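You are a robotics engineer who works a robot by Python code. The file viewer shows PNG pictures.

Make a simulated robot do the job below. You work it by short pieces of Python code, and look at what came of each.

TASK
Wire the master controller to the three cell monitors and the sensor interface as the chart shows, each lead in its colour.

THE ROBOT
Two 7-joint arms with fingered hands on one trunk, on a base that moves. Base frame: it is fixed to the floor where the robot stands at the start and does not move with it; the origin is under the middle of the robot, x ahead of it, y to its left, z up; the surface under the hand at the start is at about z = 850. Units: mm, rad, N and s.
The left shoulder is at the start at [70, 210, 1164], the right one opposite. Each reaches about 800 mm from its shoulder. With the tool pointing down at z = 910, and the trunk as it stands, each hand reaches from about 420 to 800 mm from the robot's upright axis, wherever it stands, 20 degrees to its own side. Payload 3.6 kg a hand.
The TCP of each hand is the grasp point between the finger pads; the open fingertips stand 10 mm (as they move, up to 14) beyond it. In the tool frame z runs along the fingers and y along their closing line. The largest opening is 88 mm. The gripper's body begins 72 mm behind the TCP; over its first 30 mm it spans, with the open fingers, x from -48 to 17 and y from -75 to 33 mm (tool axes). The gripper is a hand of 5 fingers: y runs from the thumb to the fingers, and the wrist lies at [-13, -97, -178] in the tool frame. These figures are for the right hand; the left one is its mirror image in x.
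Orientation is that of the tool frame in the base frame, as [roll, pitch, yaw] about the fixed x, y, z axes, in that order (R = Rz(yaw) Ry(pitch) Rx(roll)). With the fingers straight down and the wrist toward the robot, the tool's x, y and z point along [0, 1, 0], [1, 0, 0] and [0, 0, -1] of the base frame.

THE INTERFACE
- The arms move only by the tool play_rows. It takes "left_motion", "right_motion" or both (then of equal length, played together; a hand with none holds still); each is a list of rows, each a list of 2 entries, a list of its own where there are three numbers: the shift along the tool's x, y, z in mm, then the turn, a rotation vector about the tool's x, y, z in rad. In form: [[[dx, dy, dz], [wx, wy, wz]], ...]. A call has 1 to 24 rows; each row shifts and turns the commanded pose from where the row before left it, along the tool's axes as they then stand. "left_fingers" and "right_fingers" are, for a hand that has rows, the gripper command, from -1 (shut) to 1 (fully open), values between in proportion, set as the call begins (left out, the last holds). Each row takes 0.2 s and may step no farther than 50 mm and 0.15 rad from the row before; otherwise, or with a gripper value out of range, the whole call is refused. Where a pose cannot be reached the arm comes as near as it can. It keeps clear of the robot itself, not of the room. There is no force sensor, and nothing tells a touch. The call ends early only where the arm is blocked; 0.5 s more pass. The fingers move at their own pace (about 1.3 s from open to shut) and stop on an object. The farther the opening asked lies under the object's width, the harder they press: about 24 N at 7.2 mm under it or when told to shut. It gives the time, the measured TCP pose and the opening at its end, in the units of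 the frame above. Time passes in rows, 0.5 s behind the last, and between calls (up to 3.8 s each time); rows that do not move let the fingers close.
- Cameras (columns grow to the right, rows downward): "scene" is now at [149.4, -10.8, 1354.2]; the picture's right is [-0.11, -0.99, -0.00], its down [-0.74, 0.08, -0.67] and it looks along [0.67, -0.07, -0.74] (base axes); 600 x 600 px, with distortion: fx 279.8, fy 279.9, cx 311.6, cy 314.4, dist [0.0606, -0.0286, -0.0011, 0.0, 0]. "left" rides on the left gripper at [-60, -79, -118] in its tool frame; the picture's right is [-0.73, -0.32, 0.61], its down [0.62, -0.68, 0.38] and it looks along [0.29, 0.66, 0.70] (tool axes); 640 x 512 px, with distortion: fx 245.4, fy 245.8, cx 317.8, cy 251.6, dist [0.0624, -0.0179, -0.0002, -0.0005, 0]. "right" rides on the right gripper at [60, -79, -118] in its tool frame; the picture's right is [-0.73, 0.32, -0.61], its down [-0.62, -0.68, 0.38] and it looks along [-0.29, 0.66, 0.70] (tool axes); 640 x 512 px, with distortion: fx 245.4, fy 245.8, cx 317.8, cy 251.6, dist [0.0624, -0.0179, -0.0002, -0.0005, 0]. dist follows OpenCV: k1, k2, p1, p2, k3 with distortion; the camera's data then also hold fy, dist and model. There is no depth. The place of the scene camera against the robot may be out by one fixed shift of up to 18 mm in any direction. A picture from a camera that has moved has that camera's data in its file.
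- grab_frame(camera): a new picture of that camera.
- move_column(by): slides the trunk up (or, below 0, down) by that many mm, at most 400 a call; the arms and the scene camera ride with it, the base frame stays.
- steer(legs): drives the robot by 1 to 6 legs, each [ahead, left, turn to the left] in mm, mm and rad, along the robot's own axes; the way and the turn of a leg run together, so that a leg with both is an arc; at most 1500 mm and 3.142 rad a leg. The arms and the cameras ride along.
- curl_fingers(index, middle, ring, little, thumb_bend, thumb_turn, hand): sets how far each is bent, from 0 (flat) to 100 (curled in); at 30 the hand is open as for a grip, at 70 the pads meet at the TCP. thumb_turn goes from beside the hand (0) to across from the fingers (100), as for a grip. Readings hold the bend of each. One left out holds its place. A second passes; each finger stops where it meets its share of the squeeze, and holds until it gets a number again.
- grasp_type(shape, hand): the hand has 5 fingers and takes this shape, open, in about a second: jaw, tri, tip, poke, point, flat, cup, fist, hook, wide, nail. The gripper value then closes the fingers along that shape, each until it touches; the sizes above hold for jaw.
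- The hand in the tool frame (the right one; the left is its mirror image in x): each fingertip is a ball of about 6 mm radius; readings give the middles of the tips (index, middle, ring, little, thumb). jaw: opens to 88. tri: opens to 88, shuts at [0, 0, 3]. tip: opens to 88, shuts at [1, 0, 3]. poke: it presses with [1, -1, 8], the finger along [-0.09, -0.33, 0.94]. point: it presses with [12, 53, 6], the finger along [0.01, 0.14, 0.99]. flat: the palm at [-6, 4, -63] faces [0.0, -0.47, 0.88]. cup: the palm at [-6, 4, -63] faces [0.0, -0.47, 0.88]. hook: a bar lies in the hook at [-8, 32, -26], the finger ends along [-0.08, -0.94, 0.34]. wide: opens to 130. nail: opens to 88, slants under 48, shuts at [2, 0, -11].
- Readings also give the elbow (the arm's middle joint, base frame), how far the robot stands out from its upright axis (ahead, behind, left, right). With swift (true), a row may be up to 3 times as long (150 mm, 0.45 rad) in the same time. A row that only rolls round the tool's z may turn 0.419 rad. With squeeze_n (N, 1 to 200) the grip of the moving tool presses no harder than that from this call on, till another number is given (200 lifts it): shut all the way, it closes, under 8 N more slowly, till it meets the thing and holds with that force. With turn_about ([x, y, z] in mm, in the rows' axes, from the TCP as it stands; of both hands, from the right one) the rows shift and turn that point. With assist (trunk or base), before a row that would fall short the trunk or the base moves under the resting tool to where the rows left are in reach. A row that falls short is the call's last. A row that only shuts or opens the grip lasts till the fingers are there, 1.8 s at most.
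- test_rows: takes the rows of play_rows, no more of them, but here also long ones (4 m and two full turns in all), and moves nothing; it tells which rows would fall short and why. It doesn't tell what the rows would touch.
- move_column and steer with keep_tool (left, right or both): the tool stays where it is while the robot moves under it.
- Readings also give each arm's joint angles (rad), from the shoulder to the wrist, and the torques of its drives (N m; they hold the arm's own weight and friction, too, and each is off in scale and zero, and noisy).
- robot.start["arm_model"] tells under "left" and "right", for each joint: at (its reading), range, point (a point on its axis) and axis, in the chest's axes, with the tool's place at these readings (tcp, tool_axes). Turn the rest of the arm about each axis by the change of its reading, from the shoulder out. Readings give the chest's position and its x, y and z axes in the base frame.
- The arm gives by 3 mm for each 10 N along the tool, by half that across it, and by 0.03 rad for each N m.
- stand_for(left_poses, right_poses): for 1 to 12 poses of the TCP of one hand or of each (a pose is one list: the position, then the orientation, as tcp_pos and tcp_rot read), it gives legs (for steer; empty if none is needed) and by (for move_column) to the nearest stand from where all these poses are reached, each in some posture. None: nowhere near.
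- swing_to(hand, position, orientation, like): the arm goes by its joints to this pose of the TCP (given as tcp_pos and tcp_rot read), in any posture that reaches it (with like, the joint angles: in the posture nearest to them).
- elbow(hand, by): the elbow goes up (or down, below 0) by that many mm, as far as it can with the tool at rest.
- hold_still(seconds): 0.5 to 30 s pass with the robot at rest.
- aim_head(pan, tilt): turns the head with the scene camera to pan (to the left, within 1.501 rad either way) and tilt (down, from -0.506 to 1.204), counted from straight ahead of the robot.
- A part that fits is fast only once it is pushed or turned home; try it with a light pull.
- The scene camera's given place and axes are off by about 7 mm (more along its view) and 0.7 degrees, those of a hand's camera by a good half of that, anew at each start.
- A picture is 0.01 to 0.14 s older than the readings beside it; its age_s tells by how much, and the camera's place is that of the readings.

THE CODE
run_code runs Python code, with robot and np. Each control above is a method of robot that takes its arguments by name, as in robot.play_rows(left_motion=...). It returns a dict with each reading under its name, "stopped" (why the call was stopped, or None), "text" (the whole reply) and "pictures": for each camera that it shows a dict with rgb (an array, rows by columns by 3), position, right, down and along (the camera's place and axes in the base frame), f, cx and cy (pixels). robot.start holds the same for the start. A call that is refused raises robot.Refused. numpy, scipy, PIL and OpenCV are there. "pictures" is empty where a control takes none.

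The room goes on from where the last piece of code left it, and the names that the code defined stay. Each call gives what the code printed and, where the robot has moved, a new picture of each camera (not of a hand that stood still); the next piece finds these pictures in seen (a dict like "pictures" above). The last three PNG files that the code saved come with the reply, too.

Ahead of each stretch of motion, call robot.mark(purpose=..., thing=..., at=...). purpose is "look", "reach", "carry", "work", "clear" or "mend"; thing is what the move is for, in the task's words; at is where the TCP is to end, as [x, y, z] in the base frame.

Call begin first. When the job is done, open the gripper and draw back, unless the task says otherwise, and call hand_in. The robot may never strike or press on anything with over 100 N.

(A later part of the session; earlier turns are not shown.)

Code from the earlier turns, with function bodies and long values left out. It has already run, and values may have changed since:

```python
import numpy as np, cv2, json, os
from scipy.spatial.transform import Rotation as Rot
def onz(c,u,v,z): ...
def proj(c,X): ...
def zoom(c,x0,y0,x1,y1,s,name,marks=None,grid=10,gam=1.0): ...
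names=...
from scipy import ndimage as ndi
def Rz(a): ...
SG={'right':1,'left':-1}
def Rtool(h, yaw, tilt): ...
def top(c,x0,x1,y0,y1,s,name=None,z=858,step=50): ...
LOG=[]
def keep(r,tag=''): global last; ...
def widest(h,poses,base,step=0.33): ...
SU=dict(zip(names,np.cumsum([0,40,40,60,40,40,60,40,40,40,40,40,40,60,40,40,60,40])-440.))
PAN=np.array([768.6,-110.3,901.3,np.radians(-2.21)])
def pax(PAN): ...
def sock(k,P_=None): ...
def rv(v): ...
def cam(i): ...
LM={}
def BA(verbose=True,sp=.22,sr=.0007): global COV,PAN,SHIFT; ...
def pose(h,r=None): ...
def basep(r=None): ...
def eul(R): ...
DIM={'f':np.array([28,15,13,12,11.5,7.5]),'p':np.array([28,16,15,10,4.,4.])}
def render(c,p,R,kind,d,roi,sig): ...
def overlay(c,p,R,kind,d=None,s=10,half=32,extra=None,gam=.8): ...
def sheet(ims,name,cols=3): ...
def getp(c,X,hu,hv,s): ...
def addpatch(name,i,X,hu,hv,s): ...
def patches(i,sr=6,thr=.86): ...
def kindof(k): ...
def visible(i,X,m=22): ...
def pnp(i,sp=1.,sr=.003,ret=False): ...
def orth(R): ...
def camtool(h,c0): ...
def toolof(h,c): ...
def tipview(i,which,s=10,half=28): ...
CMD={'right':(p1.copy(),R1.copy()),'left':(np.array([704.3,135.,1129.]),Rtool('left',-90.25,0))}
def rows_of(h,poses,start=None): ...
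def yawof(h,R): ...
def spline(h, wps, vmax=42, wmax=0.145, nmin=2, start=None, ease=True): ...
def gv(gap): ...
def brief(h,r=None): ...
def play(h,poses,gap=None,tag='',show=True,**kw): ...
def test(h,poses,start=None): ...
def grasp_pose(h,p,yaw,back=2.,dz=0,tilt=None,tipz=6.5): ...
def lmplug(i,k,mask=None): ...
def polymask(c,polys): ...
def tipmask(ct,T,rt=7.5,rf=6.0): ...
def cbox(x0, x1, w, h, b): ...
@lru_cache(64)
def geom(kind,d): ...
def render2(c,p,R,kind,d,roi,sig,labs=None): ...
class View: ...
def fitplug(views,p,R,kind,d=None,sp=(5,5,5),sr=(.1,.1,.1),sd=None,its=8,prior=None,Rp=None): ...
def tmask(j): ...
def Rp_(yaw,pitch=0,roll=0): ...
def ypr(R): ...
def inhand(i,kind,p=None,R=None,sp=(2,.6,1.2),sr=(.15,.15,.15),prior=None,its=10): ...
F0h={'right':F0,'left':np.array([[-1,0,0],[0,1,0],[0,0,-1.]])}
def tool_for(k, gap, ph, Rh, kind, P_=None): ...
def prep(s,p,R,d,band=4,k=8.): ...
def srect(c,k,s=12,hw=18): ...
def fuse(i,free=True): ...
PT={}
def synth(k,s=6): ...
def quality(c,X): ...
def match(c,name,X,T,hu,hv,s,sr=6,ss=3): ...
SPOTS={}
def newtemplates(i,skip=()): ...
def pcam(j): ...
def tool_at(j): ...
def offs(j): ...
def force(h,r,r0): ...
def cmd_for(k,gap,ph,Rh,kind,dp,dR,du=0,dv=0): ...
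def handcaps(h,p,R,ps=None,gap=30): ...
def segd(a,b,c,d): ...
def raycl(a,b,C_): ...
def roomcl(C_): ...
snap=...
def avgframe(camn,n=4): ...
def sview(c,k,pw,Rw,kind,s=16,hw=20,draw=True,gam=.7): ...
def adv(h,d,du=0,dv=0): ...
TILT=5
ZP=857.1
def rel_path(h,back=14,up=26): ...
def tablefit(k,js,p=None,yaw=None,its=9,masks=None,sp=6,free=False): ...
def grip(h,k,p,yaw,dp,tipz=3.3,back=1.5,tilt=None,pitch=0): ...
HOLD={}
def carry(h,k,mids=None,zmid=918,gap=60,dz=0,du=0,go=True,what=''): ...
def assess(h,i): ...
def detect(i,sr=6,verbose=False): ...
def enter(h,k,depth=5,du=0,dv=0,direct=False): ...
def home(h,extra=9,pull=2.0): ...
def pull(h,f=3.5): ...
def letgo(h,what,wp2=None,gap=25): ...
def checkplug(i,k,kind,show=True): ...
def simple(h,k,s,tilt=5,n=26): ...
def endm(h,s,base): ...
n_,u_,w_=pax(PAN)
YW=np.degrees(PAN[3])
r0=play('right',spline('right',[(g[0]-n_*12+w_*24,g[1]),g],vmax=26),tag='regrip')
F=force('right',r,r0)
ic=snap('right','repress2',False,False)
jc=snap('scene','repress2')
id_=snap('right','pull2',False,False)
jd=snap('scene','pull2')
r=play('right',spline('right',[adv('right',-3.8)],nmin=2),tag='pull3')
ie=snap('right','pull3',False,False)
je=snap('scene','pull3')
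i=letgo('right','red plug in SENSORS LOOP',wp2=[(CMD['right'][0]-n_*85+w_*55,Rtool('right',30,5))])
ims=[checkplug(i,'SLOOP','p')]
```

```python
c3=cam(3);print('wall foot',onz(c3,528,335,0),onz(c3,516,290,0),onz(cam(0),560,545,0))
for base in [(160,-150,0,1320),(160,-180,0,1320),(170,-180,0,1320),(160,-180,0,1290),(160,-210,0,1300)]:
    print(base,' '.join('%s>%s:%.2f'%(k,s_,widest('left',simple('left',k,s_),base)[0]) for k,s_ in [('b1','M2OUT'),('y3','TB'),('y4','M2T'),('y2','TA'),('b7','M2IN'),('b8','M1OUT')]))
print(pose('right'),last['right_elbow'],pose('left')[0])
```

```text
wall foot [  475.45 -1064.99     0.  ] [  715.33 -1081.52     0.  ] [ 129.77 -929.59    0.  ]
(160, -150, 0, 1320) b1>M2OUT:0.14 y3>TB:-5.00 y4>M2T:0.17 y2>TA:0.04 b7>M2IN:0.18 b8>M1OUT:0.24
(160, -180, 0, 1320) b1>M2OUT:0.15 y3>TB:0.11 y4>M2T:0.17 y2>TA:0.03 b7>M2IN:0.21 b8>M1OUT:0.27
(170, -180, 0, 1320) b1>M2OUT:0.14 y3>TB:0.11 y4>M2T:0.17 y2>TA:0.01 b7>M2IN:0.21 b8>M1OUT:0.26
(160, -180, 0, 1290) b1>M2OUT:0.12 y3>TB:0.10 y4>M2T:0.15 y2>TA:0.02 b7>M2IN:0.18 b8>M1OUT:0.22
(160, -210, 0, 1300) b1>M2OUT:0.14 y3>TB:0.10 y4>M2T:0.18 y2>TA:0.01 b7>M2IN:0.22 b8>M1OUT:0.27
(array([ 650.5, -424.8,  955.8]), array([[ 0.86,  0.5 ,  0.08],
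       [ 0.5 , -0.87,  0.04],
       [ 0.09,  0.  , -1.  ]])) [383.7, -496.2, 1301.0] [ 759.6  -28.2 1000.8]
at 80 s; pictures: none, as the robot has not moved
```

```python
def ride(r0,r1):
    x0,y0,h0=r0['robot x, y, heading'];x1,y1,h1=r1['robot x, y, heading'];a0=basep(r0);a1=basep(r1);dh=a1[2]-a0[2];Rb=Rz(dh)
    for h in CMD:
        p,R=CMD[h];CMD[h]=(Rb@(p-[x0,y0,0])+[x1,y1,0],Rb@R)
def step(legs,tag):
    r0=last;r=keep(robot.steer(legs=legs),tag);ride(r0,r);print('steer',r['stopped'],r['robot x, y, heading'],r['chest position'],{h:pose(h)[0]-CMD[h][0] for h in CMD});return r
robot.mark(purpose='reach',thing='blue lead for MONITOR 2 OUT',at=[688,-176,861])
step([[2,-158,0]],'stand L')
r=keep(robot.grasp_type(shape='tri',hand='left'),'tri L')
def reach(h,k,p,yaw,mids=(),hover=24,what=None,test_to=None,pitch=0):
    yw=yawof(h,Rtool(h,yaw,0));hv=grasp_pose(h,np.r_[p[:2],ZP],yw,back=2.2,tipz=3.2,dz=hover,tilt=TILT+pitch);y0=yawof(h,CMD[h][1])
    wp=[(np.array(m[:3],float),Rtool(h,y0+(yw-y0)*m[3],5)) for m in mids]+[hv]
    ps=spline(h,wp,vmax=45,wmax=.148);print('rows',len(ps),'yaw',round(yw))
    chk=(ps[1::2]+[ps[-1]])+[(hv[0]-[0,0,hover],hv[1])]
    if test_to:
        so=tool_for(test_to,60,np.array([1.5*SG[h],0,3.]),F0h[h]@Rp_(0,-5),kindof(k));a=hv[0];y1=yawof(h,so[1])
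        chk+=[(np.r_[(a+(so[0]-a)*t)[:2],918],Rtool(h,yw+(y1-yw)*t,5)) for t in(.05,.33,.7)]+[so,(so[0]+pax(PAN)[0]*78,so[1])]
    rr=robot.test_rows(**{h+'_motion':rows_of(h,chk)})
    if 'every row is in reach' not in rr['text']: print(len(chk),rr['text']);return None
    if what: robot.mark(purpose='reach',thing=what,at=[round(float(v)) for v in np.r_[p[:2],861]])
    play(h,ps,gap=25,tag='hover '+k);i=snap(h,'hover '+k)
    pw,Rw,V=tablefit(k,(i,),p=p,yaw=yaw,masks=[tmask(i)]);print('plug',pw,ypr(Rw),'err',round(V[0].err,1),'arm offset',offs(i)[0],pnp(i,.5,.0012)[1:])
    HOV[h]=dict(k=k,i=i,p=pw,yaw=ypr(Rw)[0],dp=offs(i)[0]);sheet([overlay(V[0].c,pw,Rw,kindof(k),s=8,half=45,gam=.7)],'a.png');return i
HOV={}
i=reach('left','b1',LM['b1'],-68.1,mids=[(705,-180,960,.6)],test_to='M2OUT')
```

```text
steer None [157.6, -181.1, -0.011] [161.9, -184.0, 1317.9] {'right': array([-1.14, -3.52, -0.13]), 'left': array([-2.11, -4.34,  0.32])}
rows 9 yaw -68
t 86.3 stop None | read-cmd [-2.84 -2.87  0.41] [ 0.1   0.26 -0.02] gap 25.8 
  q [1.14, 0.23, -1.843, 1.457, 0.489, -1.302, 2.011] tau [13.55, -0.04, 4.38, 1.72, -0.25, -0.23, 0.01] 
  tips [[-5.8, 18.3, 2.4], [8.6, 18.4, 3.6], [-0.1, -19.5, 2.0]] chest [162.0, -183.1, 1318.5]
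plug [ 688.33 -175.65  857.1 ] [-68.16  -0.     0.  ] err 4.7 arm offset [-3.5  -1.05  0.36] (np.float64(0.09), 13)
at 86 s; pictures: scene, right, left, a.png
```

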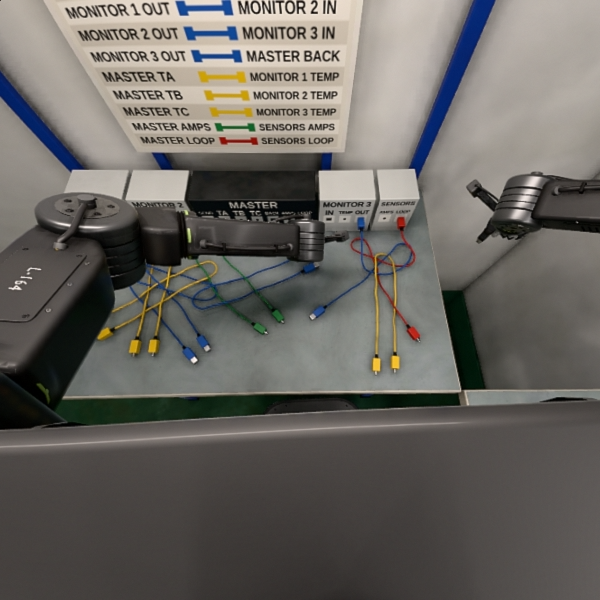

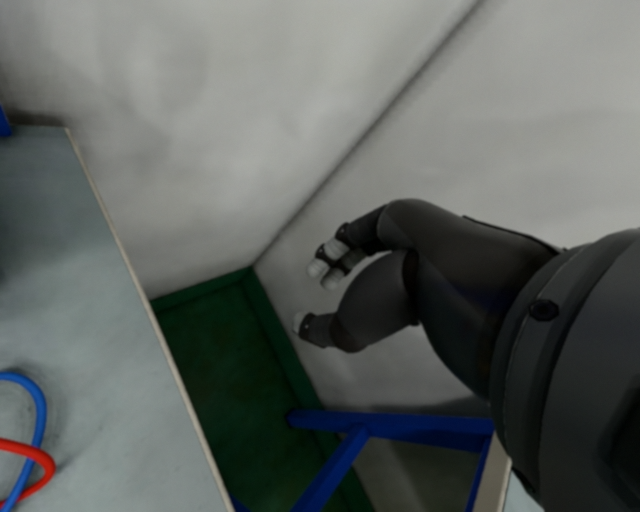

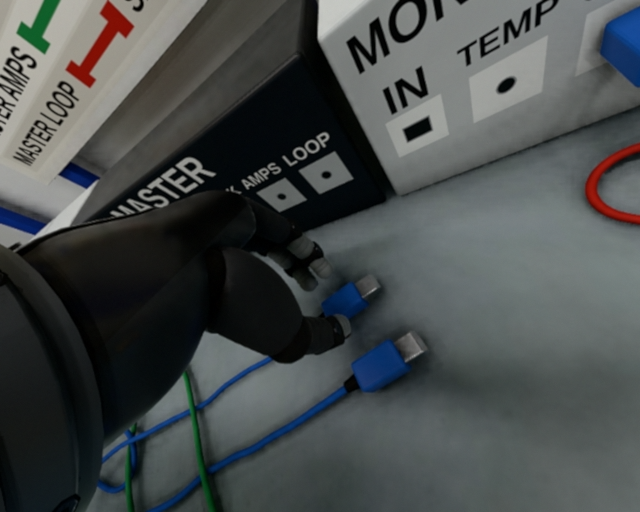

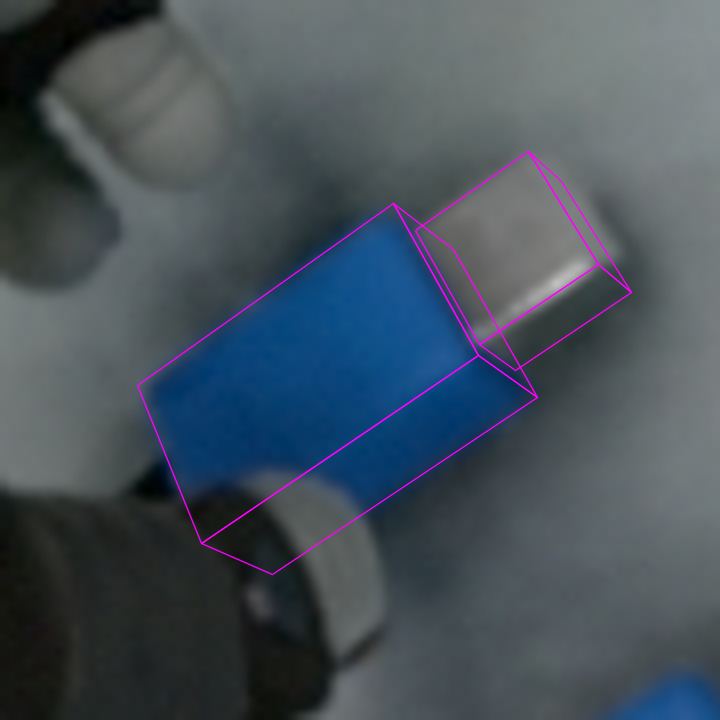

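```python
fuse(i,False);LOG[i]['lm']['b1']=proj(pcam(i),HOV['left']['p'])[0]
for j in (17,18,20,24,25,27,28,29,30,31,32): LOG[j]['det']={};LOG[j]['lm']={}
print(newtemplates(i,skip=('LM3OUT','Tm32','Tm33','LBACK','LTC','Tmm2','Tmm3','Tmm1','Tmm0')))
def redetect(js=None):
    for j in (js if js is not None else range(len(LOG))):
        if LOG[j].get('det') or LOG[j].get('lm'): detect(j)
redetect()
BA(sp=.45,sr=.001)
print({k:round(float(LM[k][2]),1) for k in ('b1','b5','b6','g1','g2','y5')},'socket z',PAN[2])
def sync(h,i):
    p,R=tool_at(i);cp,cR=CMD[h];d=p-LOG[i]['cmd'][h][0];a=Rot.from_matrix(R@LOG[i]['cmd'][h][1].T).as_rotvec();CMD[h]=(cp+d,Rz(a[2])@cR);print('synced',d,a*57.3)
sync('left',i)
sheet([tipview(i,w,s=9,half=30) for w in (0,4)],'a.png')
```

```text
[]
PAN [ 768.05 -110.42  899.44] -2.377 sd [0.27 0.25 0.77] shift [ 8.07  5.13 -0.84]
  scene [-1.63 -0.44 -0.57 -5.91  2.57 -4.85] sd [4.34 2.36 2.73 1.3  0.77 1.05]
  left [ 1.17  1.27  5.78  0.83 -1.16  6.66] sd [0.57 0.5  0.55 1.18 0.77 0.74]
  right [-1.19  0.4  -5.93 -0.65  2.73  1.92] sd [0.42 0.41 0.58 0.63 0.59 0.74]
  rms r34:0.30/0.5 r35:0.13/0.3 r36:0.80/1.2 s37:0.10/0.1 s39:0.10/0.1 r40:0.59/1.2 s41:0.10/0.2 s43:0.08/0.1 s45:0.05/0.2 s47:0.05/0.1 s49:0.05/0.1 s51:0.06/0.2 r52:0.33/0.6 l53:1.00/1.7
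{'b1': 856.5, 'b5': 856.4, 'b6': 856.8, 'g1': 856.7, 'g2': 856.6, 'y5': 857.5} socket z 899.4404152797346
synced [-3.19 -1.15  0.35] [ 0.06  0.31 -0.02]
at 86 s; pictures: a.png
```

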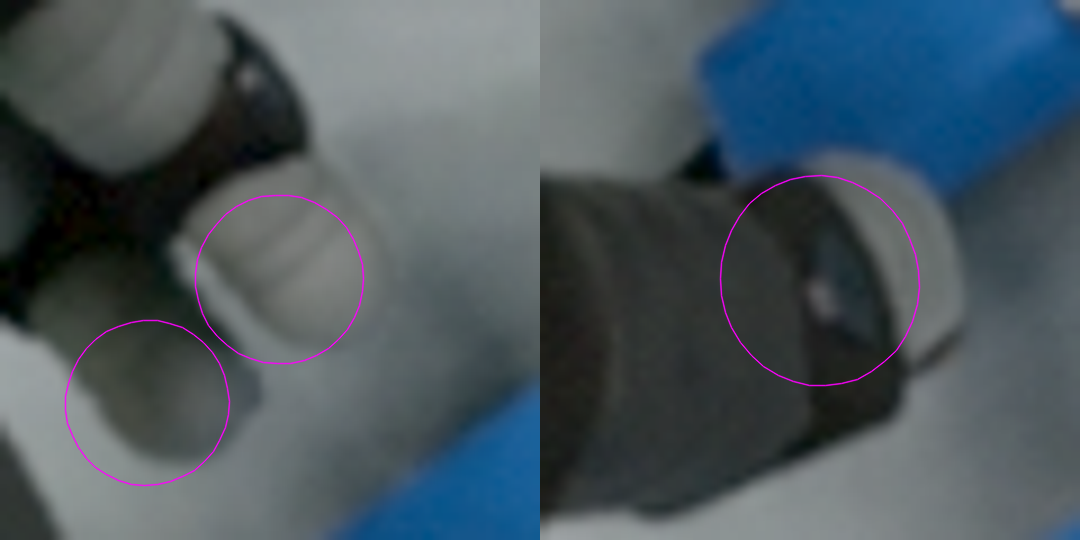

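```python
ZP=PAN[2]-42.9
pw,Rw,V=tablefit('b1',(i,),p=HOV['left']['p'],yaw=-68,masks=[tmask(i)]);print(pw,ypr(Rw))
ims=grip('left','b1',pw,ypr(Rw)[0],np.zeros(3),back=2.2,tipz=3.5);sheet(ims,'a.png')
```

```text
[ 688.44 -175.34  856.54] [-68.11  -0.     0.  ]
t 87.8 stop None | read-cmd [-1.5  -0.48  0.77] [ 0.1   0.26 -0.06] gap 25.7 
  q [1.093, 0.204, -1.85, 1.37, 0.456, -1.248, 2.007] tau [12.06, 0.29, 3.25, 1.57, -0.09, -0.23, 0.08] 
  tips [[-5.8, 18.3, 2.4], [7.4, 17.4, 2.9], [-0.1, -19.5, 2.0]] chest [161.8, -183.3, 1318.5]
  F [ 0.61  0.06 -3.22]
t 89.1 stop None | read-cmd [-1.5  -2.28 -0.33] [ 0.1   0.26 -0.01] gap 14.0 
  q [1.093, 0.206, -1.85, 1.368, 0.456, -1.246, 2.007] tau [12.3, -0.3, 3.25, 1.29, -0.3, -0.09, 0.11] 
  tips [[-6.7, 11.2, 2.6], [6.9, 11.8, 1.1], [-0.2, -12.9, 1.9]] chest [161.7, -183.2, 1318.4]
  F [ 2.22 -0.7  -4.06]
closed: tool-cmd [-0.78  0.08 -0.  ] table fit in hand [-2.36 -1.05  3.7 ] [-1.09 -4.81  0.19] err 5.0 tips in plug [[4.0, 12.3, 1.4], [-9.7, 12.7, 1.8], [-2.1, -11.9, 1.7]]
in hand [-2.73 -1.79  2.52] ypr [-1.89 -4.95  1.72] err 4.9 tips in plug [[3.5, 13.1, -0.2], [-10.2, 13.3, 0.1], [-2.2, -11.2, 0.8]]
at 89 s; pictures: scene, left, a.png
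```

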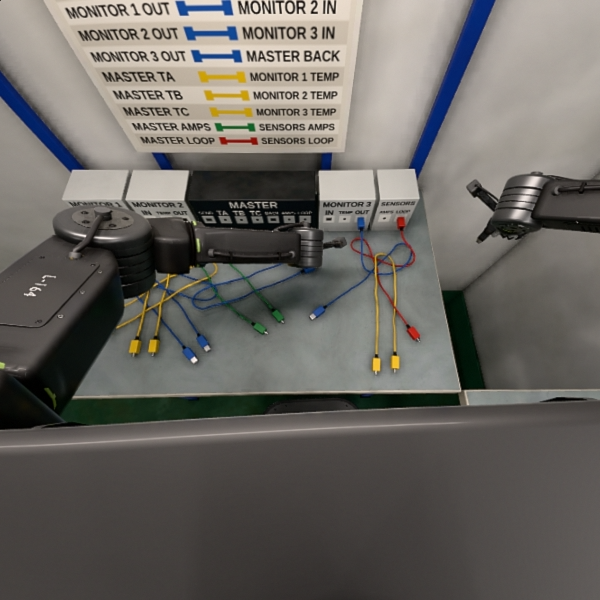

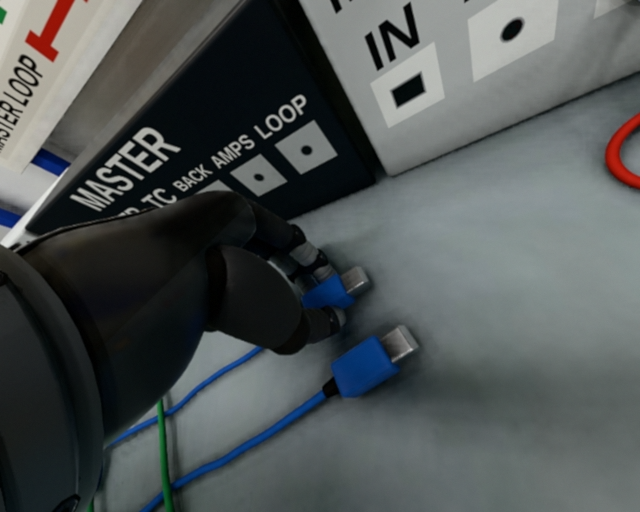

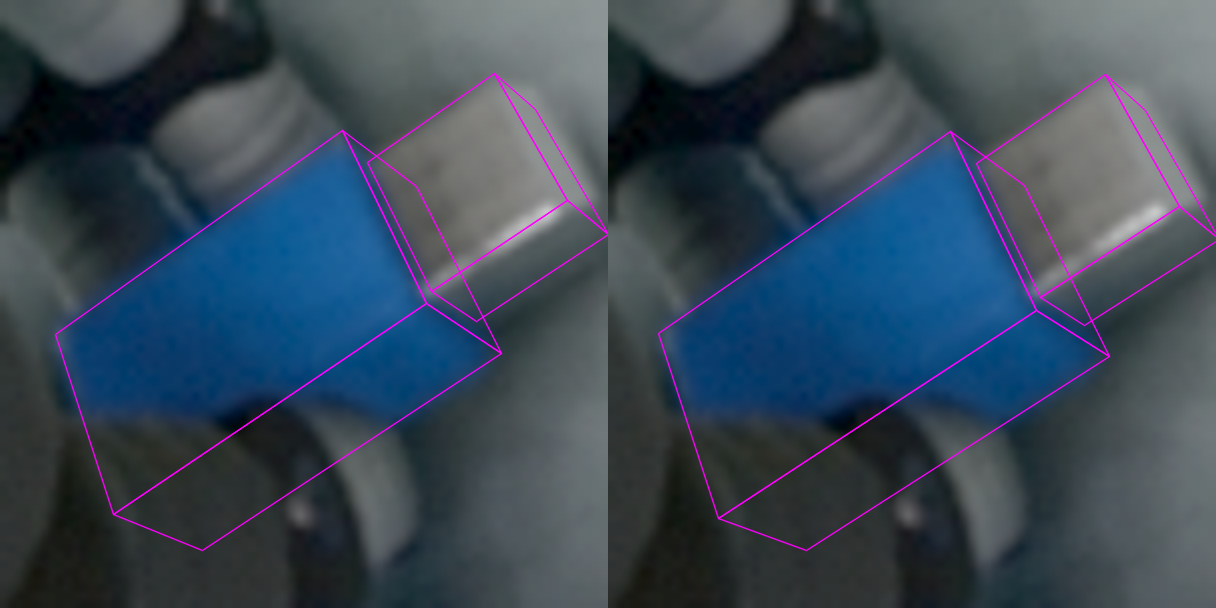

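```python
i=carry('left','M2OUT',mids=[(678,-105,915,.35),(680,30,918,.8)],what='blue lead to MONITOR 2 OUT')
if i: print(list(LOG[i]['det']),list(LOG[i]['lm']));sheet([assess('left',i)],'a.png')
```

```text
rows 12
t 92.8 stop None | read-cmd [-0.51 -1.56  0.27] [0.14 0.45 0.05] gap 11.7 
  q [1.494, 0.546, -2.274, 1.431, 1.152, -1.335, 2.704] tau [13.96, 0.57, 3.07, -0.36, -0.17, -0.53, 0.09] 
  tips [[-7.0, 11.4, 3.8], [7.7, 12.1, 3.2], [-0.2, -12.9, 1.9]] chest [161.9, -182.6, 1317.2]
['M1IN', 'M1T', 'M1OUT', 'M2IN', 'M2T', 'M2OUT', 'SEND'] ['Tm12', 'Tm13', 'Tm20', 'Tm21', 'Tm22', 'Tm23']
in hand [-2.12 -1.73  4.11] ypr [-0.19 -3.45 -4.5 ] err 4.7 tips in plug [[4.8, 13.1, 1.6], [-9.9, 13.7, 1.4], [-2.0, -11.3, 1.2]]
tip change [0.55 0.81 0.93] -> [0.34 0.3  0.13] turn [-6.35 -1.54  1.66] | tip [-27.33  -1.23   5.96] ypr [-0.23 -3.75 -2.92] | arm offset [-1.13 -1.45  1.25] [-0.02  0.49  0.08] (np.float64(0.28), 13)
at 93 s; pictures: scene, left, a.png
```

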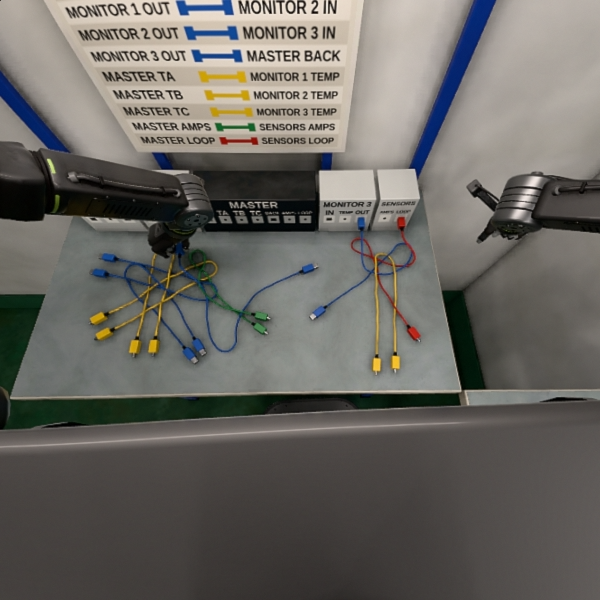

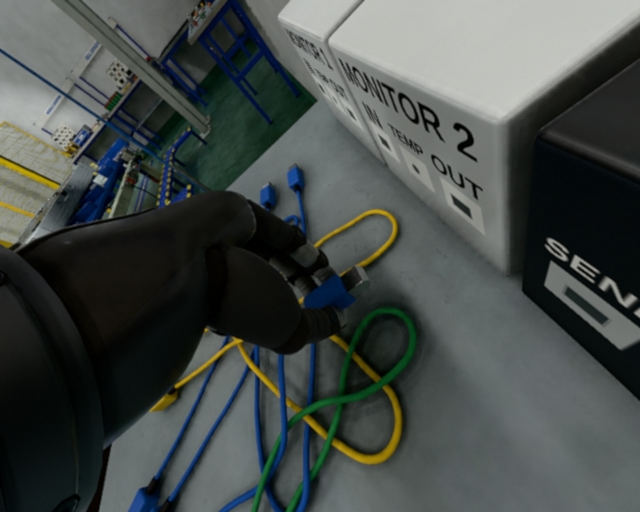

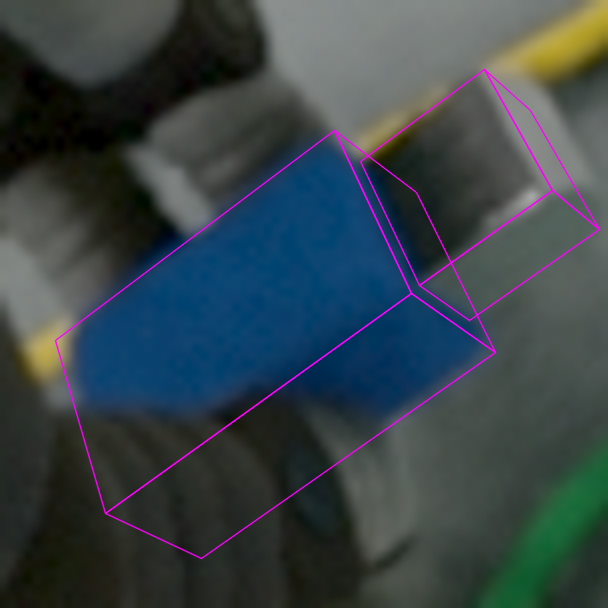

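```python
print(newtemplates(53,skip=[k for k in SPOTS if k not in('LM3IN','LM3T','Tm30','Tm31')]))
COPY={}
for m,k in (('1','M1'),('2','M2')):
    sh=SU[k+'T']-SU['M3T']
    for a,b in (('L%sIN'%k,'LM3IN'),('L%sT'%k,'LM3T'),('L%sOUT'%k,'LM3OUT'),('Tm%s0'%m,'Tm30'),('Tm%s1'%m,'Tm31'),('Tm%s2'%m,'Tm32')): COPY[a]=(b,sh)
def copies():
    for a,(b,sh) in COPY.items(): PT[a]=PT[b][:4]+(99,);LM[a]=LM[b]+pax(PAN)[1]*sh
_BA=BA
def BA2(verbose=True):
    for a in COPY: LM.pop(a,None)
    _BA(verbose,sp=.45,sr=.001);copies()
    global ZP,n_,u_,w_,YW
    ZP=PAN[2]-42.9;n_,u_,w_=pax(PAN);YW=np.degrees(PAN[3])
copies();fuse(i,False);detect(i,verbose=True)
for k in ('Tm13','Tm23'): PT.pop(k);LM.pop(k);SPOTS.pop(k)
for e in LOG:
    for k in ('Tm13','Tm23'): e.get('lm',{}).pop(k,None)
redetect();BA2()
def resid(i):
    c=pcam(i);e=LOG[i];print(' '.join('%s(%.2f,%.2f)'%(k,*(v-proj(c,sock(k) if k in names else LM[k])[0])) for k,v in {**e['det'],**e['lm']}.items()))
resid(i);a=assess('left',i)
```

```text
[]
55 M1IN(0.6,-0.9) M1T(0.7,-1.0) M1OUT(0.9,-0.9) M2IN(1.1,-1.1) M2T(1.1,-1.3) M2OUT(1.2,-1.7) SEND(0.5,-3.4) LM1T(1.1,-0.7) LM1OUT(1.2,-0.8) LM2IN(1.2,-1.0) LM2T(1.8,-1.1) LM2OUT(1.6,-1.8) Tm10(1.2,-0.7) Tm11(1.0,-0.8) Tm12(1.3,-0.7) Tm13(1.0,-0.8) Tm20(1.7,-1.0) Tm21(1.8,-1.2) Tm22(1.9,-1.3) Tm23(1.9,-1.7)
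PAN [ 768.07 -110.27  899.65] -2.379 sd [0.19 0.2  0.75] shift [ 8.18  5.28 -0.73]
  scene [-1.66 -0.51 -0.73 -6.07  2.61 -4.82] sd [4.34 2.36 2.74 1.28 0.72 0.85]
  left [ 0.42  1.25  5.75  0.09 -0.57  6.9 ] sd [0.52 0.41 0.52 0.84 0.63 0.61]
  right [-1.16  0.27 -6.13 -0.68  2.72  1.95] sd [0.41 0.38 0.58 0.52 0.49 0.57]
  rms r36:0.72/0.9 s37:0.11/0.1 s39:0.06/0.1 r40:0.64/1.2 s41:0.10/0.1 s43:0.07/0.1 s45:0.05/0.2 s47:0.05/0.1 s49:0.05/0.1 s51:0.06/0.3 r52:0.41/0.7 l53:0.58/1.5 l54:1.14/2.5 l55:0.88/1.7
M1IN(-0.07,-0.08) M1T(-0.09,-0.15) M1OUT(0.03,0.03) M2IN(-0.01,-0.03) M2T(-0.09,0.00) M2OUT(-0.00,0.04) SEND(0.01,-0.02) LM1T(0.19,0.20) LM1OUT(0.16,0.06) LM2IN(-0.03,0.06) LM2T(0.44,0.25) LM2OUT(0.09,-0.11) Tm10(0.30,0.12) Tm11(-0.00,0.08) Tm12(0.14,0.15) Tm20(0.13,0.03) Tm21(0.00,-0.04) Tm22(-0.01,0.05)
in hand [-1.66 -1.86  3.78] ypr [ 0.26 -2.64 -3.67] err 4.6 tips in plug [[5.4, 13.2, 1.1], [-9.3, 14.0, 1.0], [-1.6, -11.1, 1.1]]
tip change [0.99 0.88 0.24] -> [ 0.79  0.39 -0.52] turn [-5.53 -2.34  2.1 ] | tip [-26.88  -1.14   5.31] ypr [ 0.   -3.19 -2.5 ] | arm offset [-0.6  -1.46  1.05] [0.03 0.41 0.09] (np.float64(0.13), 18)
at 93 s; pictures: none, as the robot has not moved
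```

```python
def rehold(h):
    H=HOLD[h];j=H['i'];k=H['k'];pt,Rt=tool_at(j);ph,Rh=H['table']
    pw,Rw,V=tablefit(k,(j,),p=pt+Rt@ph,yaw=ypr(Rt@Rh)[0],masks=[tmask(j)],sp=2);ph,Rh=Rt.T@(pw-pt),Rt.T@Rw
    pf,Rf,a=inhand(j,kindof(k),ph,Rh);H.update(table=(ph,Rh),free=(pf,Rf));print('table fit in hand',ph,ypr(F0h[h].T@Rh))
rehold('left');a=assess('left',i)
F=enter('left','M2OUT')
ir=snap('left','enter',False,False);sheet([zoom(LOG[ir]['c'],250,230,390,370,5,None,gam=.6)],'a.png')
```

```text
in hand [-2.14 -1.55  2.35] ypr [-1.84 -4.79  1.82] err 4.8 tips in plug [[4.2, 12.9, -0.3], [-9.5, 13.1, 0.0], [-1.6, -11.4, 0.7]]
table fit in hand [-1.79 -1.12  3.37] [-1.29 -4.8   0.16]
in hand [-1.82 -2.14  3.37] ypr [ 0.36 -2.59 -4.35] err 4.7 tips in plug [[5.3, 13.5, 0.8], [-9.4, 14.3, 0.8], [-1.8, -10.8, 0.6]]
tip change [0.25 0.38 0.05] -> [ 0.17  0.2  -0.23] turn [-6.31 -2.25  2.15] | tip [-26.93  -1.49   5.26] ypr [-0.17 -3.24 -2.91] | arm offset [-0.6  -1.46  1.05] [0.03 0.41 0.09] (np.float64(0.13), 18)
mouth read-cmd [-0.8  -2.25  1.82] q [1.419, 0.393, -2.224, 1.077, 1.204, -1.34, 2.487]
t 95.9 stop None | read-cmd [-1.69 -1.04  1.82] [0.36 0.38 0.04] gap 11.6 
  q [1.398, 0.363, -2.21, 0.998, 1.215, -1.333, 2.44] tau [17.17, -0.71, 3.6, -1.9, -0.82, 0.45, 0.15] 
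  tips [[-7.0, 11.4, 3.8], [7.7, 12.1, 3.2], [-0.2, -12.9, 1.9]] chest [160.6, -180.7, 1317.8]
F [ 4.19 -2.04  0.66]
at 96 s; pictures: scene, left, a.png
```

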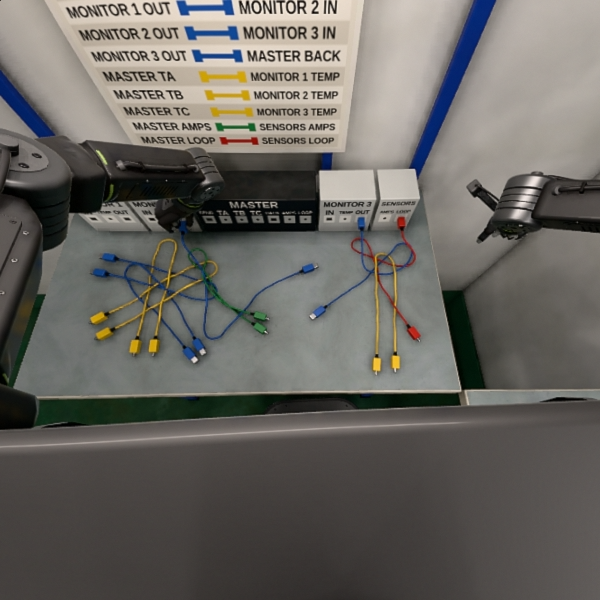

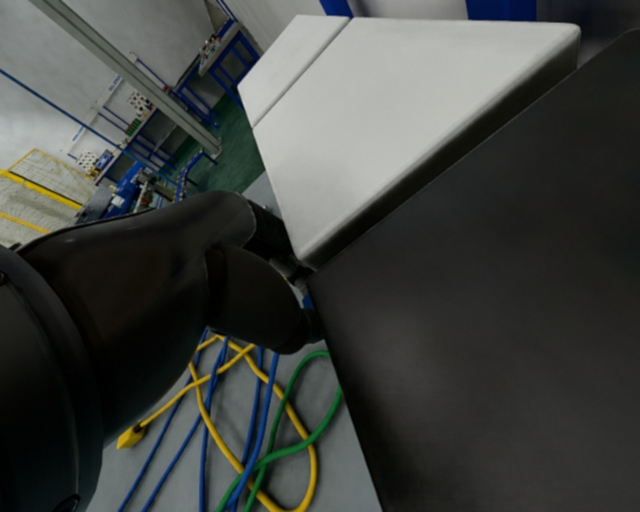

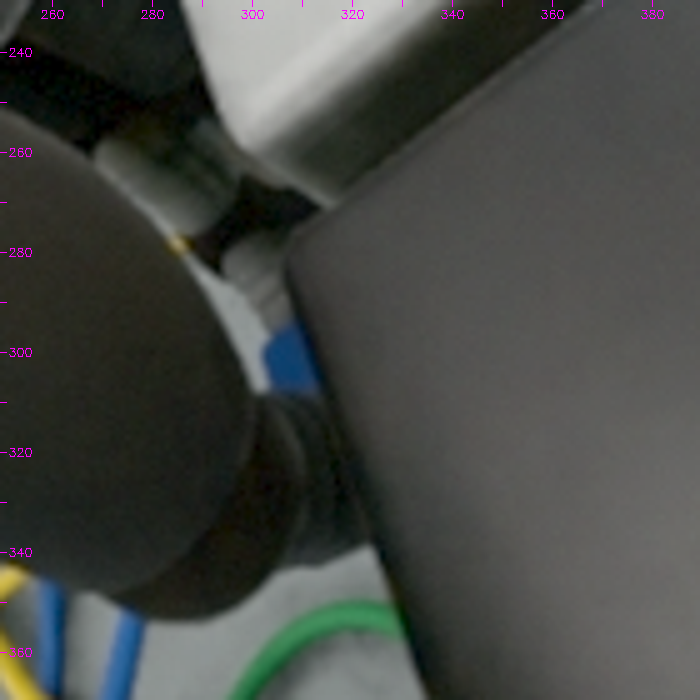

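```python
def home(h,extra=12.,Fe=None,mintilt=8,sq=16):
    H=HOLD[h];kind=kindof(H['k']);d=DIM[kind][3]+(.3 if kind=='f' else 0);p,R=H['A'](-d-extra);n,u,w=pax(PAN)
    tl=np.degrees(np.arcsin(R[:,2]@n))
    if tl<mintilt: R=rv(u*np.radians(mintilt-tl))@R
    if Fe is not None: p=p+u*np.clip(-(Fe@u)/2.5,-1,1)+w*np.clip(-Fe[2]/4,-.6,.6)*(abs(Fe[2])>1.5)
    r=play(h,spline(h,[(p,R)],vmax=3.2,nmin=4),gap=0,squeeze_n=sq,tag='home '+H['sock']);F=force(h,r,H['r0']);H['Fh']=F
    print('F',F,'slip/short',round(extra-F[0]/1.85,1),'tilt',round(np.degrees(np.arcsin(R[:,2]@n)),1));return F
def pull(h,f=4.):
    H=HOLD[h];d=(H['Fh'][0]+f)/1.85
    r=play(h,spline(h,[adv(h,-d)],vmax=4.5,nmin=3),tag='pull '+H['sock']);F=force(h,r,H['r0']);print('pull F',F);return F
Fh=home('left',Fe=F)
if Fh[0]>15.5: pull('left')
```

```text
t 97.5 stop None | read-cmd [-8.2  -2.1   1.22] [0.37 0.82 0.29] gap 9.2 
  q [1.381, 0.347, -2.203, 0.951, 1.176, -1.293, 2.473] tau [24.49, -2.39, 5.44, -4.66, -3.34, 2.81, 0.52] 
  tips [[-5.8, 9.9, 4.1], [6.8, 10.7, 3.4], [5.8, -11.9, 1.8]] chest [157.4, -181.8, 1317.5]
F [22.26 -2.06  0.27] slip/short -0.0 tilt 8.0
t 99.2 stop None | read-cmd [ 3.58 -1.79  1.12] [ 0.35  0.36 -0.28] gap 9.4 
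  q [1.426, 0.377, -2.253, 1.056, 1.18, -1.285, 2.541] tau [13.93, 1.81, 1.59, -0.01, 0.48, -1.07, -0.02] 
  tips [[-6.1, 10.1, 3.9], [6.8, 10.7, 3.4], [1.8, -12.8, 1.8]] chest [163.8, -182.8, 1316.5]
pull F [-6.21 -0.47  1.45]
at 99 s; pictures: scene, left
```

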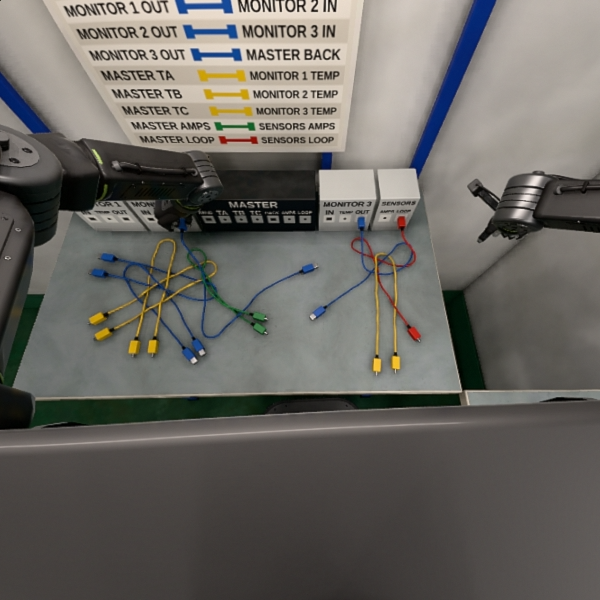

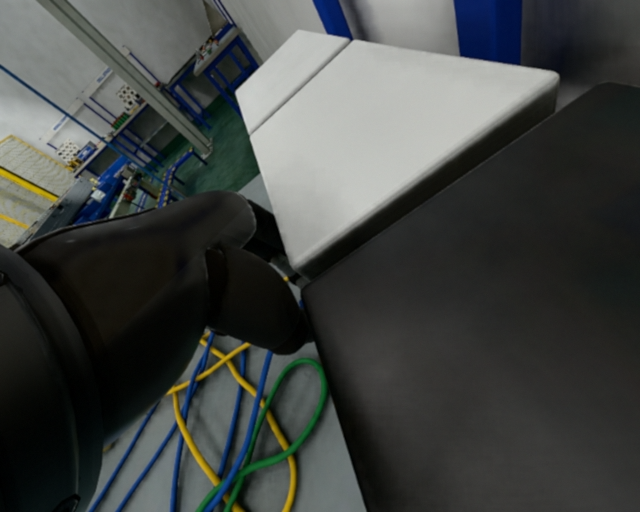

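```python
i=letgo('left','blue plug in MONITOR 2 OUT',wp2=[(CMD['left'][0]-n_*105+w_*60,Rtool('left',-45,5))])
print(list(LOG[i]['det']),list(LOG[i]['lm']))
a=checkplug(i,'M2OUT','f');js=snap('scene','after M2OUT')
sheet([a],'a.png');top(pcam(js),380,800,-300,400,2,'b.png')
```

```text
['M1IN', 'M1T', 'M1OUT', 'M2IN', 'M2T', 'SEND', 'TA'] ['LM1IN', 'LM1T', 'LM1OUT', 'LM2IN', 'LM2T', 'LM2OUT', 'Tm10', 'Tm11', 'Tm12', 'Tm20', 'Tm21', 'Tm22']
M2OUT stands out 2.01 mm side [-2.01  0.05  0.01] ypr [-0.46  1.35  3.44] err 5.0 sd 0.15
at 102 s; pictures: scene, left, a.png, b.png
```

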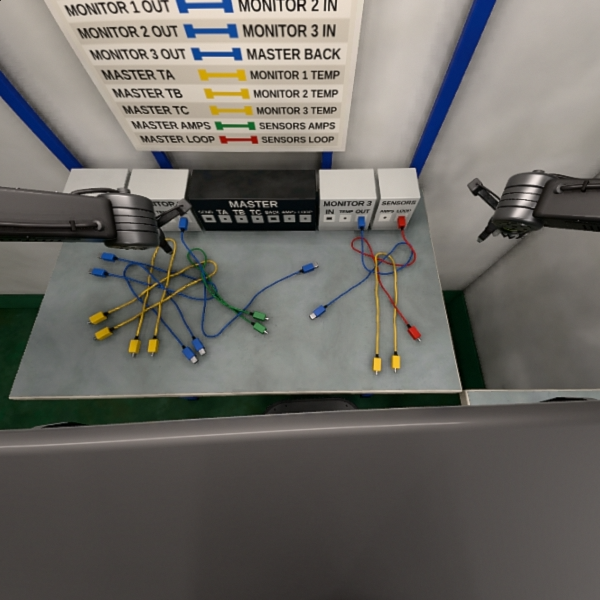

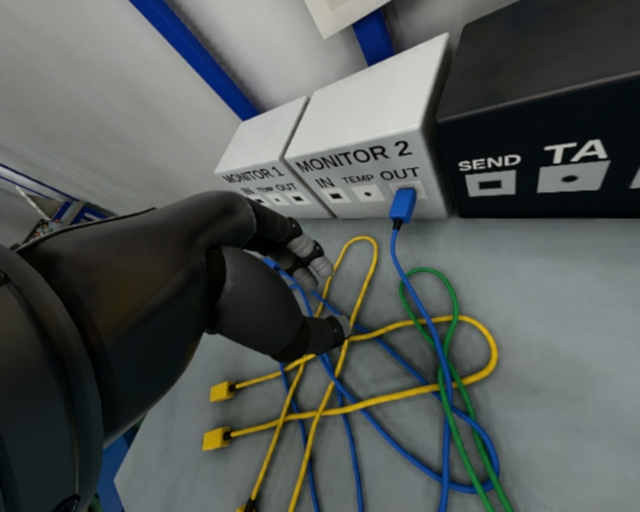

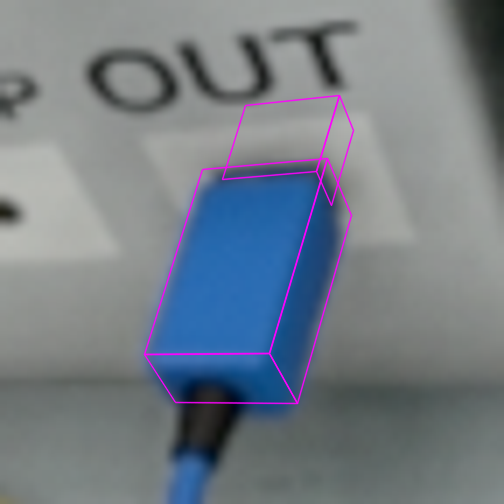

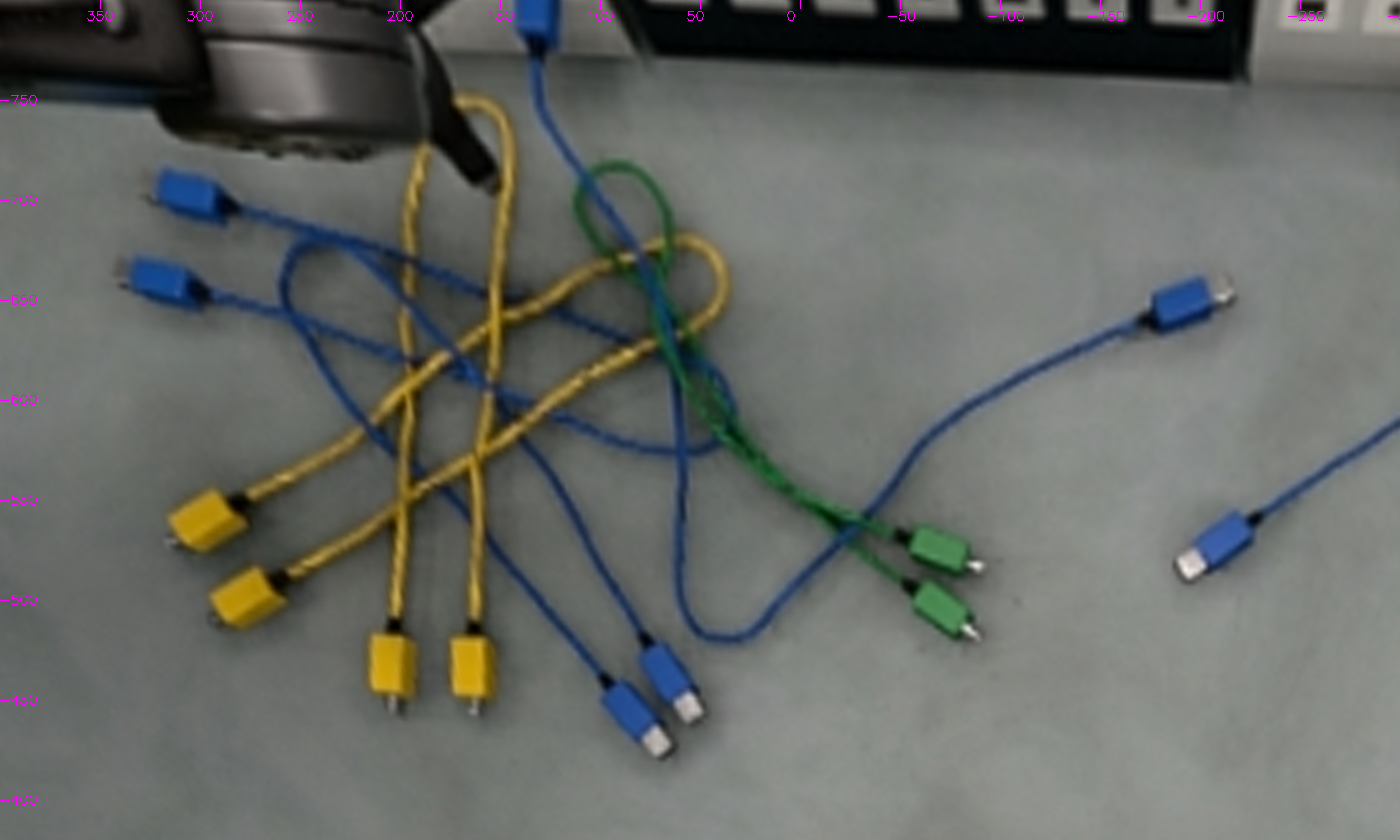

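```python
def relief(j,k):
    c=pcam(j);n,u,w=pax(PAN);X=sock(k);t=np.arange(22,48,.25);pr=0
    for du in (-1.5,0,1.5):
        q=proj(c,X-np.outer(t,n)+u*du);G=c['rgb'].astype(float).max(2);pr=pr+ndi.map_coordinates(G,[q[:,1],q[:,0]],order=3)/3
    lo=pr.min();m=pr.argmin();hi=min(pr[:m].max() if m else lo,pr[m:].max());wt=np.clip(lo+.7*(hi-lo)-pr,0,None)
    lab,_=ndi.label(wt>0);wt=wt*(lab==lab[m]);return round(float((wt*t).sum()/wt.sum()),2)
for j,e in enumerate(LOG):
    if e['cam']=='scene' and j>30: print(j,e['tag'],'SLOOP',relief(j,'SLOOP') if j>38 else None,'M3OUT',relief(j,'M3OUT'),'M2OUT',relief(j,'M2OUT') if j>55 else None)
```

```text
33 before r1 SLOOP None M3OUT 32.22 M2OUT None
37 so SLOOP SLOOP None M3OUT 31.84 M2OUT None
39 SLOOP SLOOP 33.21 M3OUT 32.01 M2OUT None
41 SLOOP out SLOOP 33.48 M3OUT 31.69 M2OUT None
43 regrip SLOOP 34.34 M3OUT 31.8 M2OUT None
45 repress SLOOP 33.32 M3OUT 31.42 M2OUT None
47 repress2 SLOOP 32.67 M3OUT 31.63 M2OUT None
49 pull2 SLOOP 32.82 M3OUT 32.09 M2OUT None
51 pull3 SLOOP 33.82 M3OUT 32.07 M2OUT None
58 after M2OUT SLOOP 32.75 M3OUT 31.9 M2OUT 34.05
at 102 s; pictures: none, as the robot has not moved
```

```python
H=HOLD['left'];dp=H['dp'];dR=H['dR']
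R=Rtool('left',YW,18);pc=sock('M2OUT')-n_*16.0
g=(pc-n_*3.0-w_*1.3-R[:,2]*3.0-dp,dR.T@R)
ps=spline('left',[(g[0]-n_*12+w_*26,g[1]),g],vmax=30)
rr=test('left',ps+[(g[0]+n_*14,g[1])])
if 'every row is in reach' in rr['text']:
    robot.mark(purpose='mend',thing='blue plug in MONITOR 2 OUT',at=[round(float(v)) for v in g[0]])
    r0=play('left',ps,tag='regrip');js=[snap('left','regrip',False)]
    r=play('left',[CMD['left']],gap=0,squeeze_n=12,tag='regrip close');print(force('left',r,r0));js.append(snap('left','regrip close',False,False))
    robot.mark(purpose='work',thing='blue plug into MONITOR 2 OUT',at=[round(float(v)) for v in g[0]+n_*2])
    r=play('left',spline('left',[adv('left',5)],nmin=2),tag='repress');print(force('left',r,r0));js.append(snap('left','repress',False,False))
    sheet([zoom(LOG[j]['c'],280,240,380,340,5,None,gam=.55) for j in js],'a.png')
```

```text
every row is in reach
left fingertips at the last pose, as now bent (base frame): [[782.0, 127.0, 901.0], [768.0, 127.0, 896.0], [738.0, 105.0, 938.0], [727.0, 104.0, 941.0], [772.0, 90.0, 899.0]]
t 104.7 stop None | read-cmd [ 2.31 -0.93  1.15] [0.16 0.24 0.07] gap 25.5 
  q [1.349, 0.522, -2.08, 1.241, 0.878, -1.285, 2.744] tau [14.12, 1.09, 2.8, -0.49, -0.35, -0.29, 0.12] 
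  tips [[-7.9, 17.8, 3.4], [7.4, 17.6, 2.8], [0.2, -18.7, 1.7]] chest [163.5, -181.8, 1318.6]
t 106.0 stop None | read-cmd [ 2.01 -3.03  0.95] [ 0.16  0.13 -0.04] gap 12.3 
  q [1.347, 0.52, -2.08, 1.241, 0.874, -1.283, 2.744] tau [14.56, 1.4, 2.97, 0.5, -0.24, -0.22, 0.1] 
  tips [[-7.1, 11.7, 3.1], [6.5, 11.9, 3.2], [0.0, -12.0, 2.6]] chest [163.6, -181.8, 1318.6]
[-1.11 -1.23  1.11]
t 106.8 stop None | read-cmd [-0.99 -0.52  1.05] [ 0.22  0.3  -0.03] gap 12.0 
  q [1.342, 0.511, -2.075, 1.215, 0.881, -1.278, 2.726] tau [16.52, 0.3, 4.4, -1.51, -1.2, 0.57, 0.16] 
  tips [[-7.1, 11.7, 3.1], [7.7, 11.6, 2.9], [0.5, -13.0, 2.4]] chest [159.1, -181.1, 1317.9]
[ 6.72 -0.83 -0.94]
at 107 s; pictures: scene, left, a.png
```

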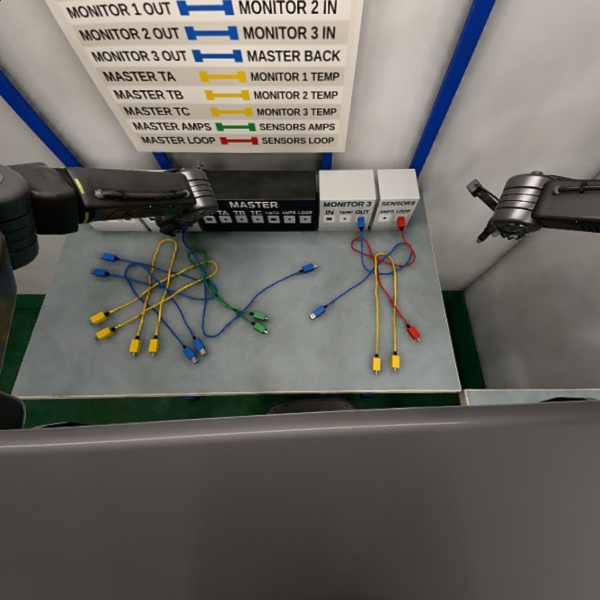

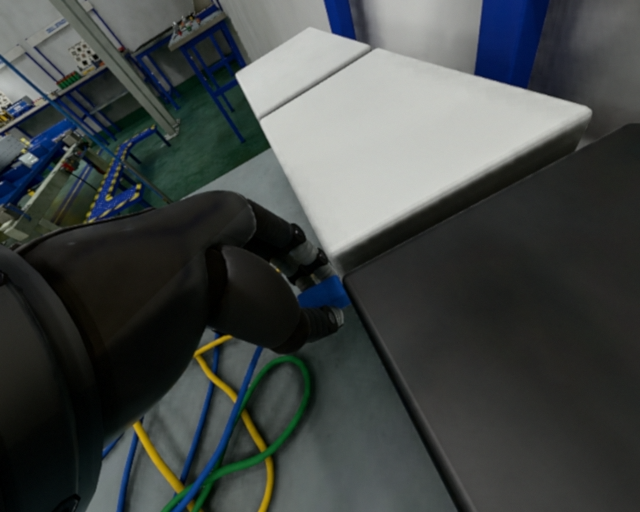

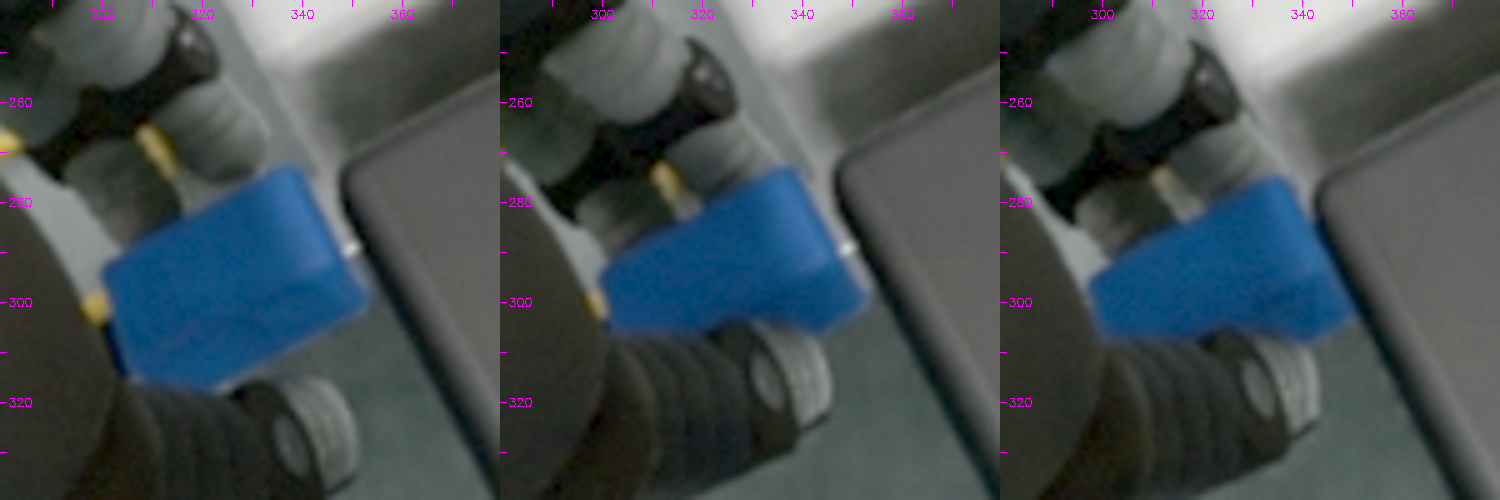

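```python
for _ in range(2):
    r=play('left',spline('left',[adv('left',3.2)],nmin=2),tag='repress');print(force('left',r,r0));js.append(snap('left','repress',False,False))
sheet([zoom(LOG[j]['c'],285,245,365,325,6,None,gam=.55) for j in js[-3:]],'a.png')
```

```text
t 107.6 stop None | read-cmd [-1.49 -0.69  1.45] [ 0.22  0.3  -0.03] gap 12.2 
  q [1.34, 0.504, -2.073, 1.199, 0.887, -1.274, 2.717] tau [18.59, -0.41, 5.23, -2.02, -1.7, 0.83, 0.29] 
  tips [[-7.3, 11.0, 3.0], [7.7, 11.6, 2.9], [0.5, -13.0, 2.4]] chest [158.9, -180.8, 1317.9]
[ 9.39 -1.33  0.78]
t 108.3 stop None | read-cmd [-2.88 -1.26  1.45] [0.22 0.35 0.15] gap 12.5 
  q [1.335, 0.497, -2.07, 1.18, 0.892, -1.271, 2.707] tau [20.11, -1.05, 6.09, -2.18, -2.29, 1.65, 0.4] 
  tips [[-7.3, 11.0, 3.0], [7.7, 11.5, 3.1], [1.8, -12.5, 1.7]] chest [157.7, -181.4, 1318.2]
[14.85 -2.29 -0.77]
at 108 s; pictures: scene, left, a.png
```

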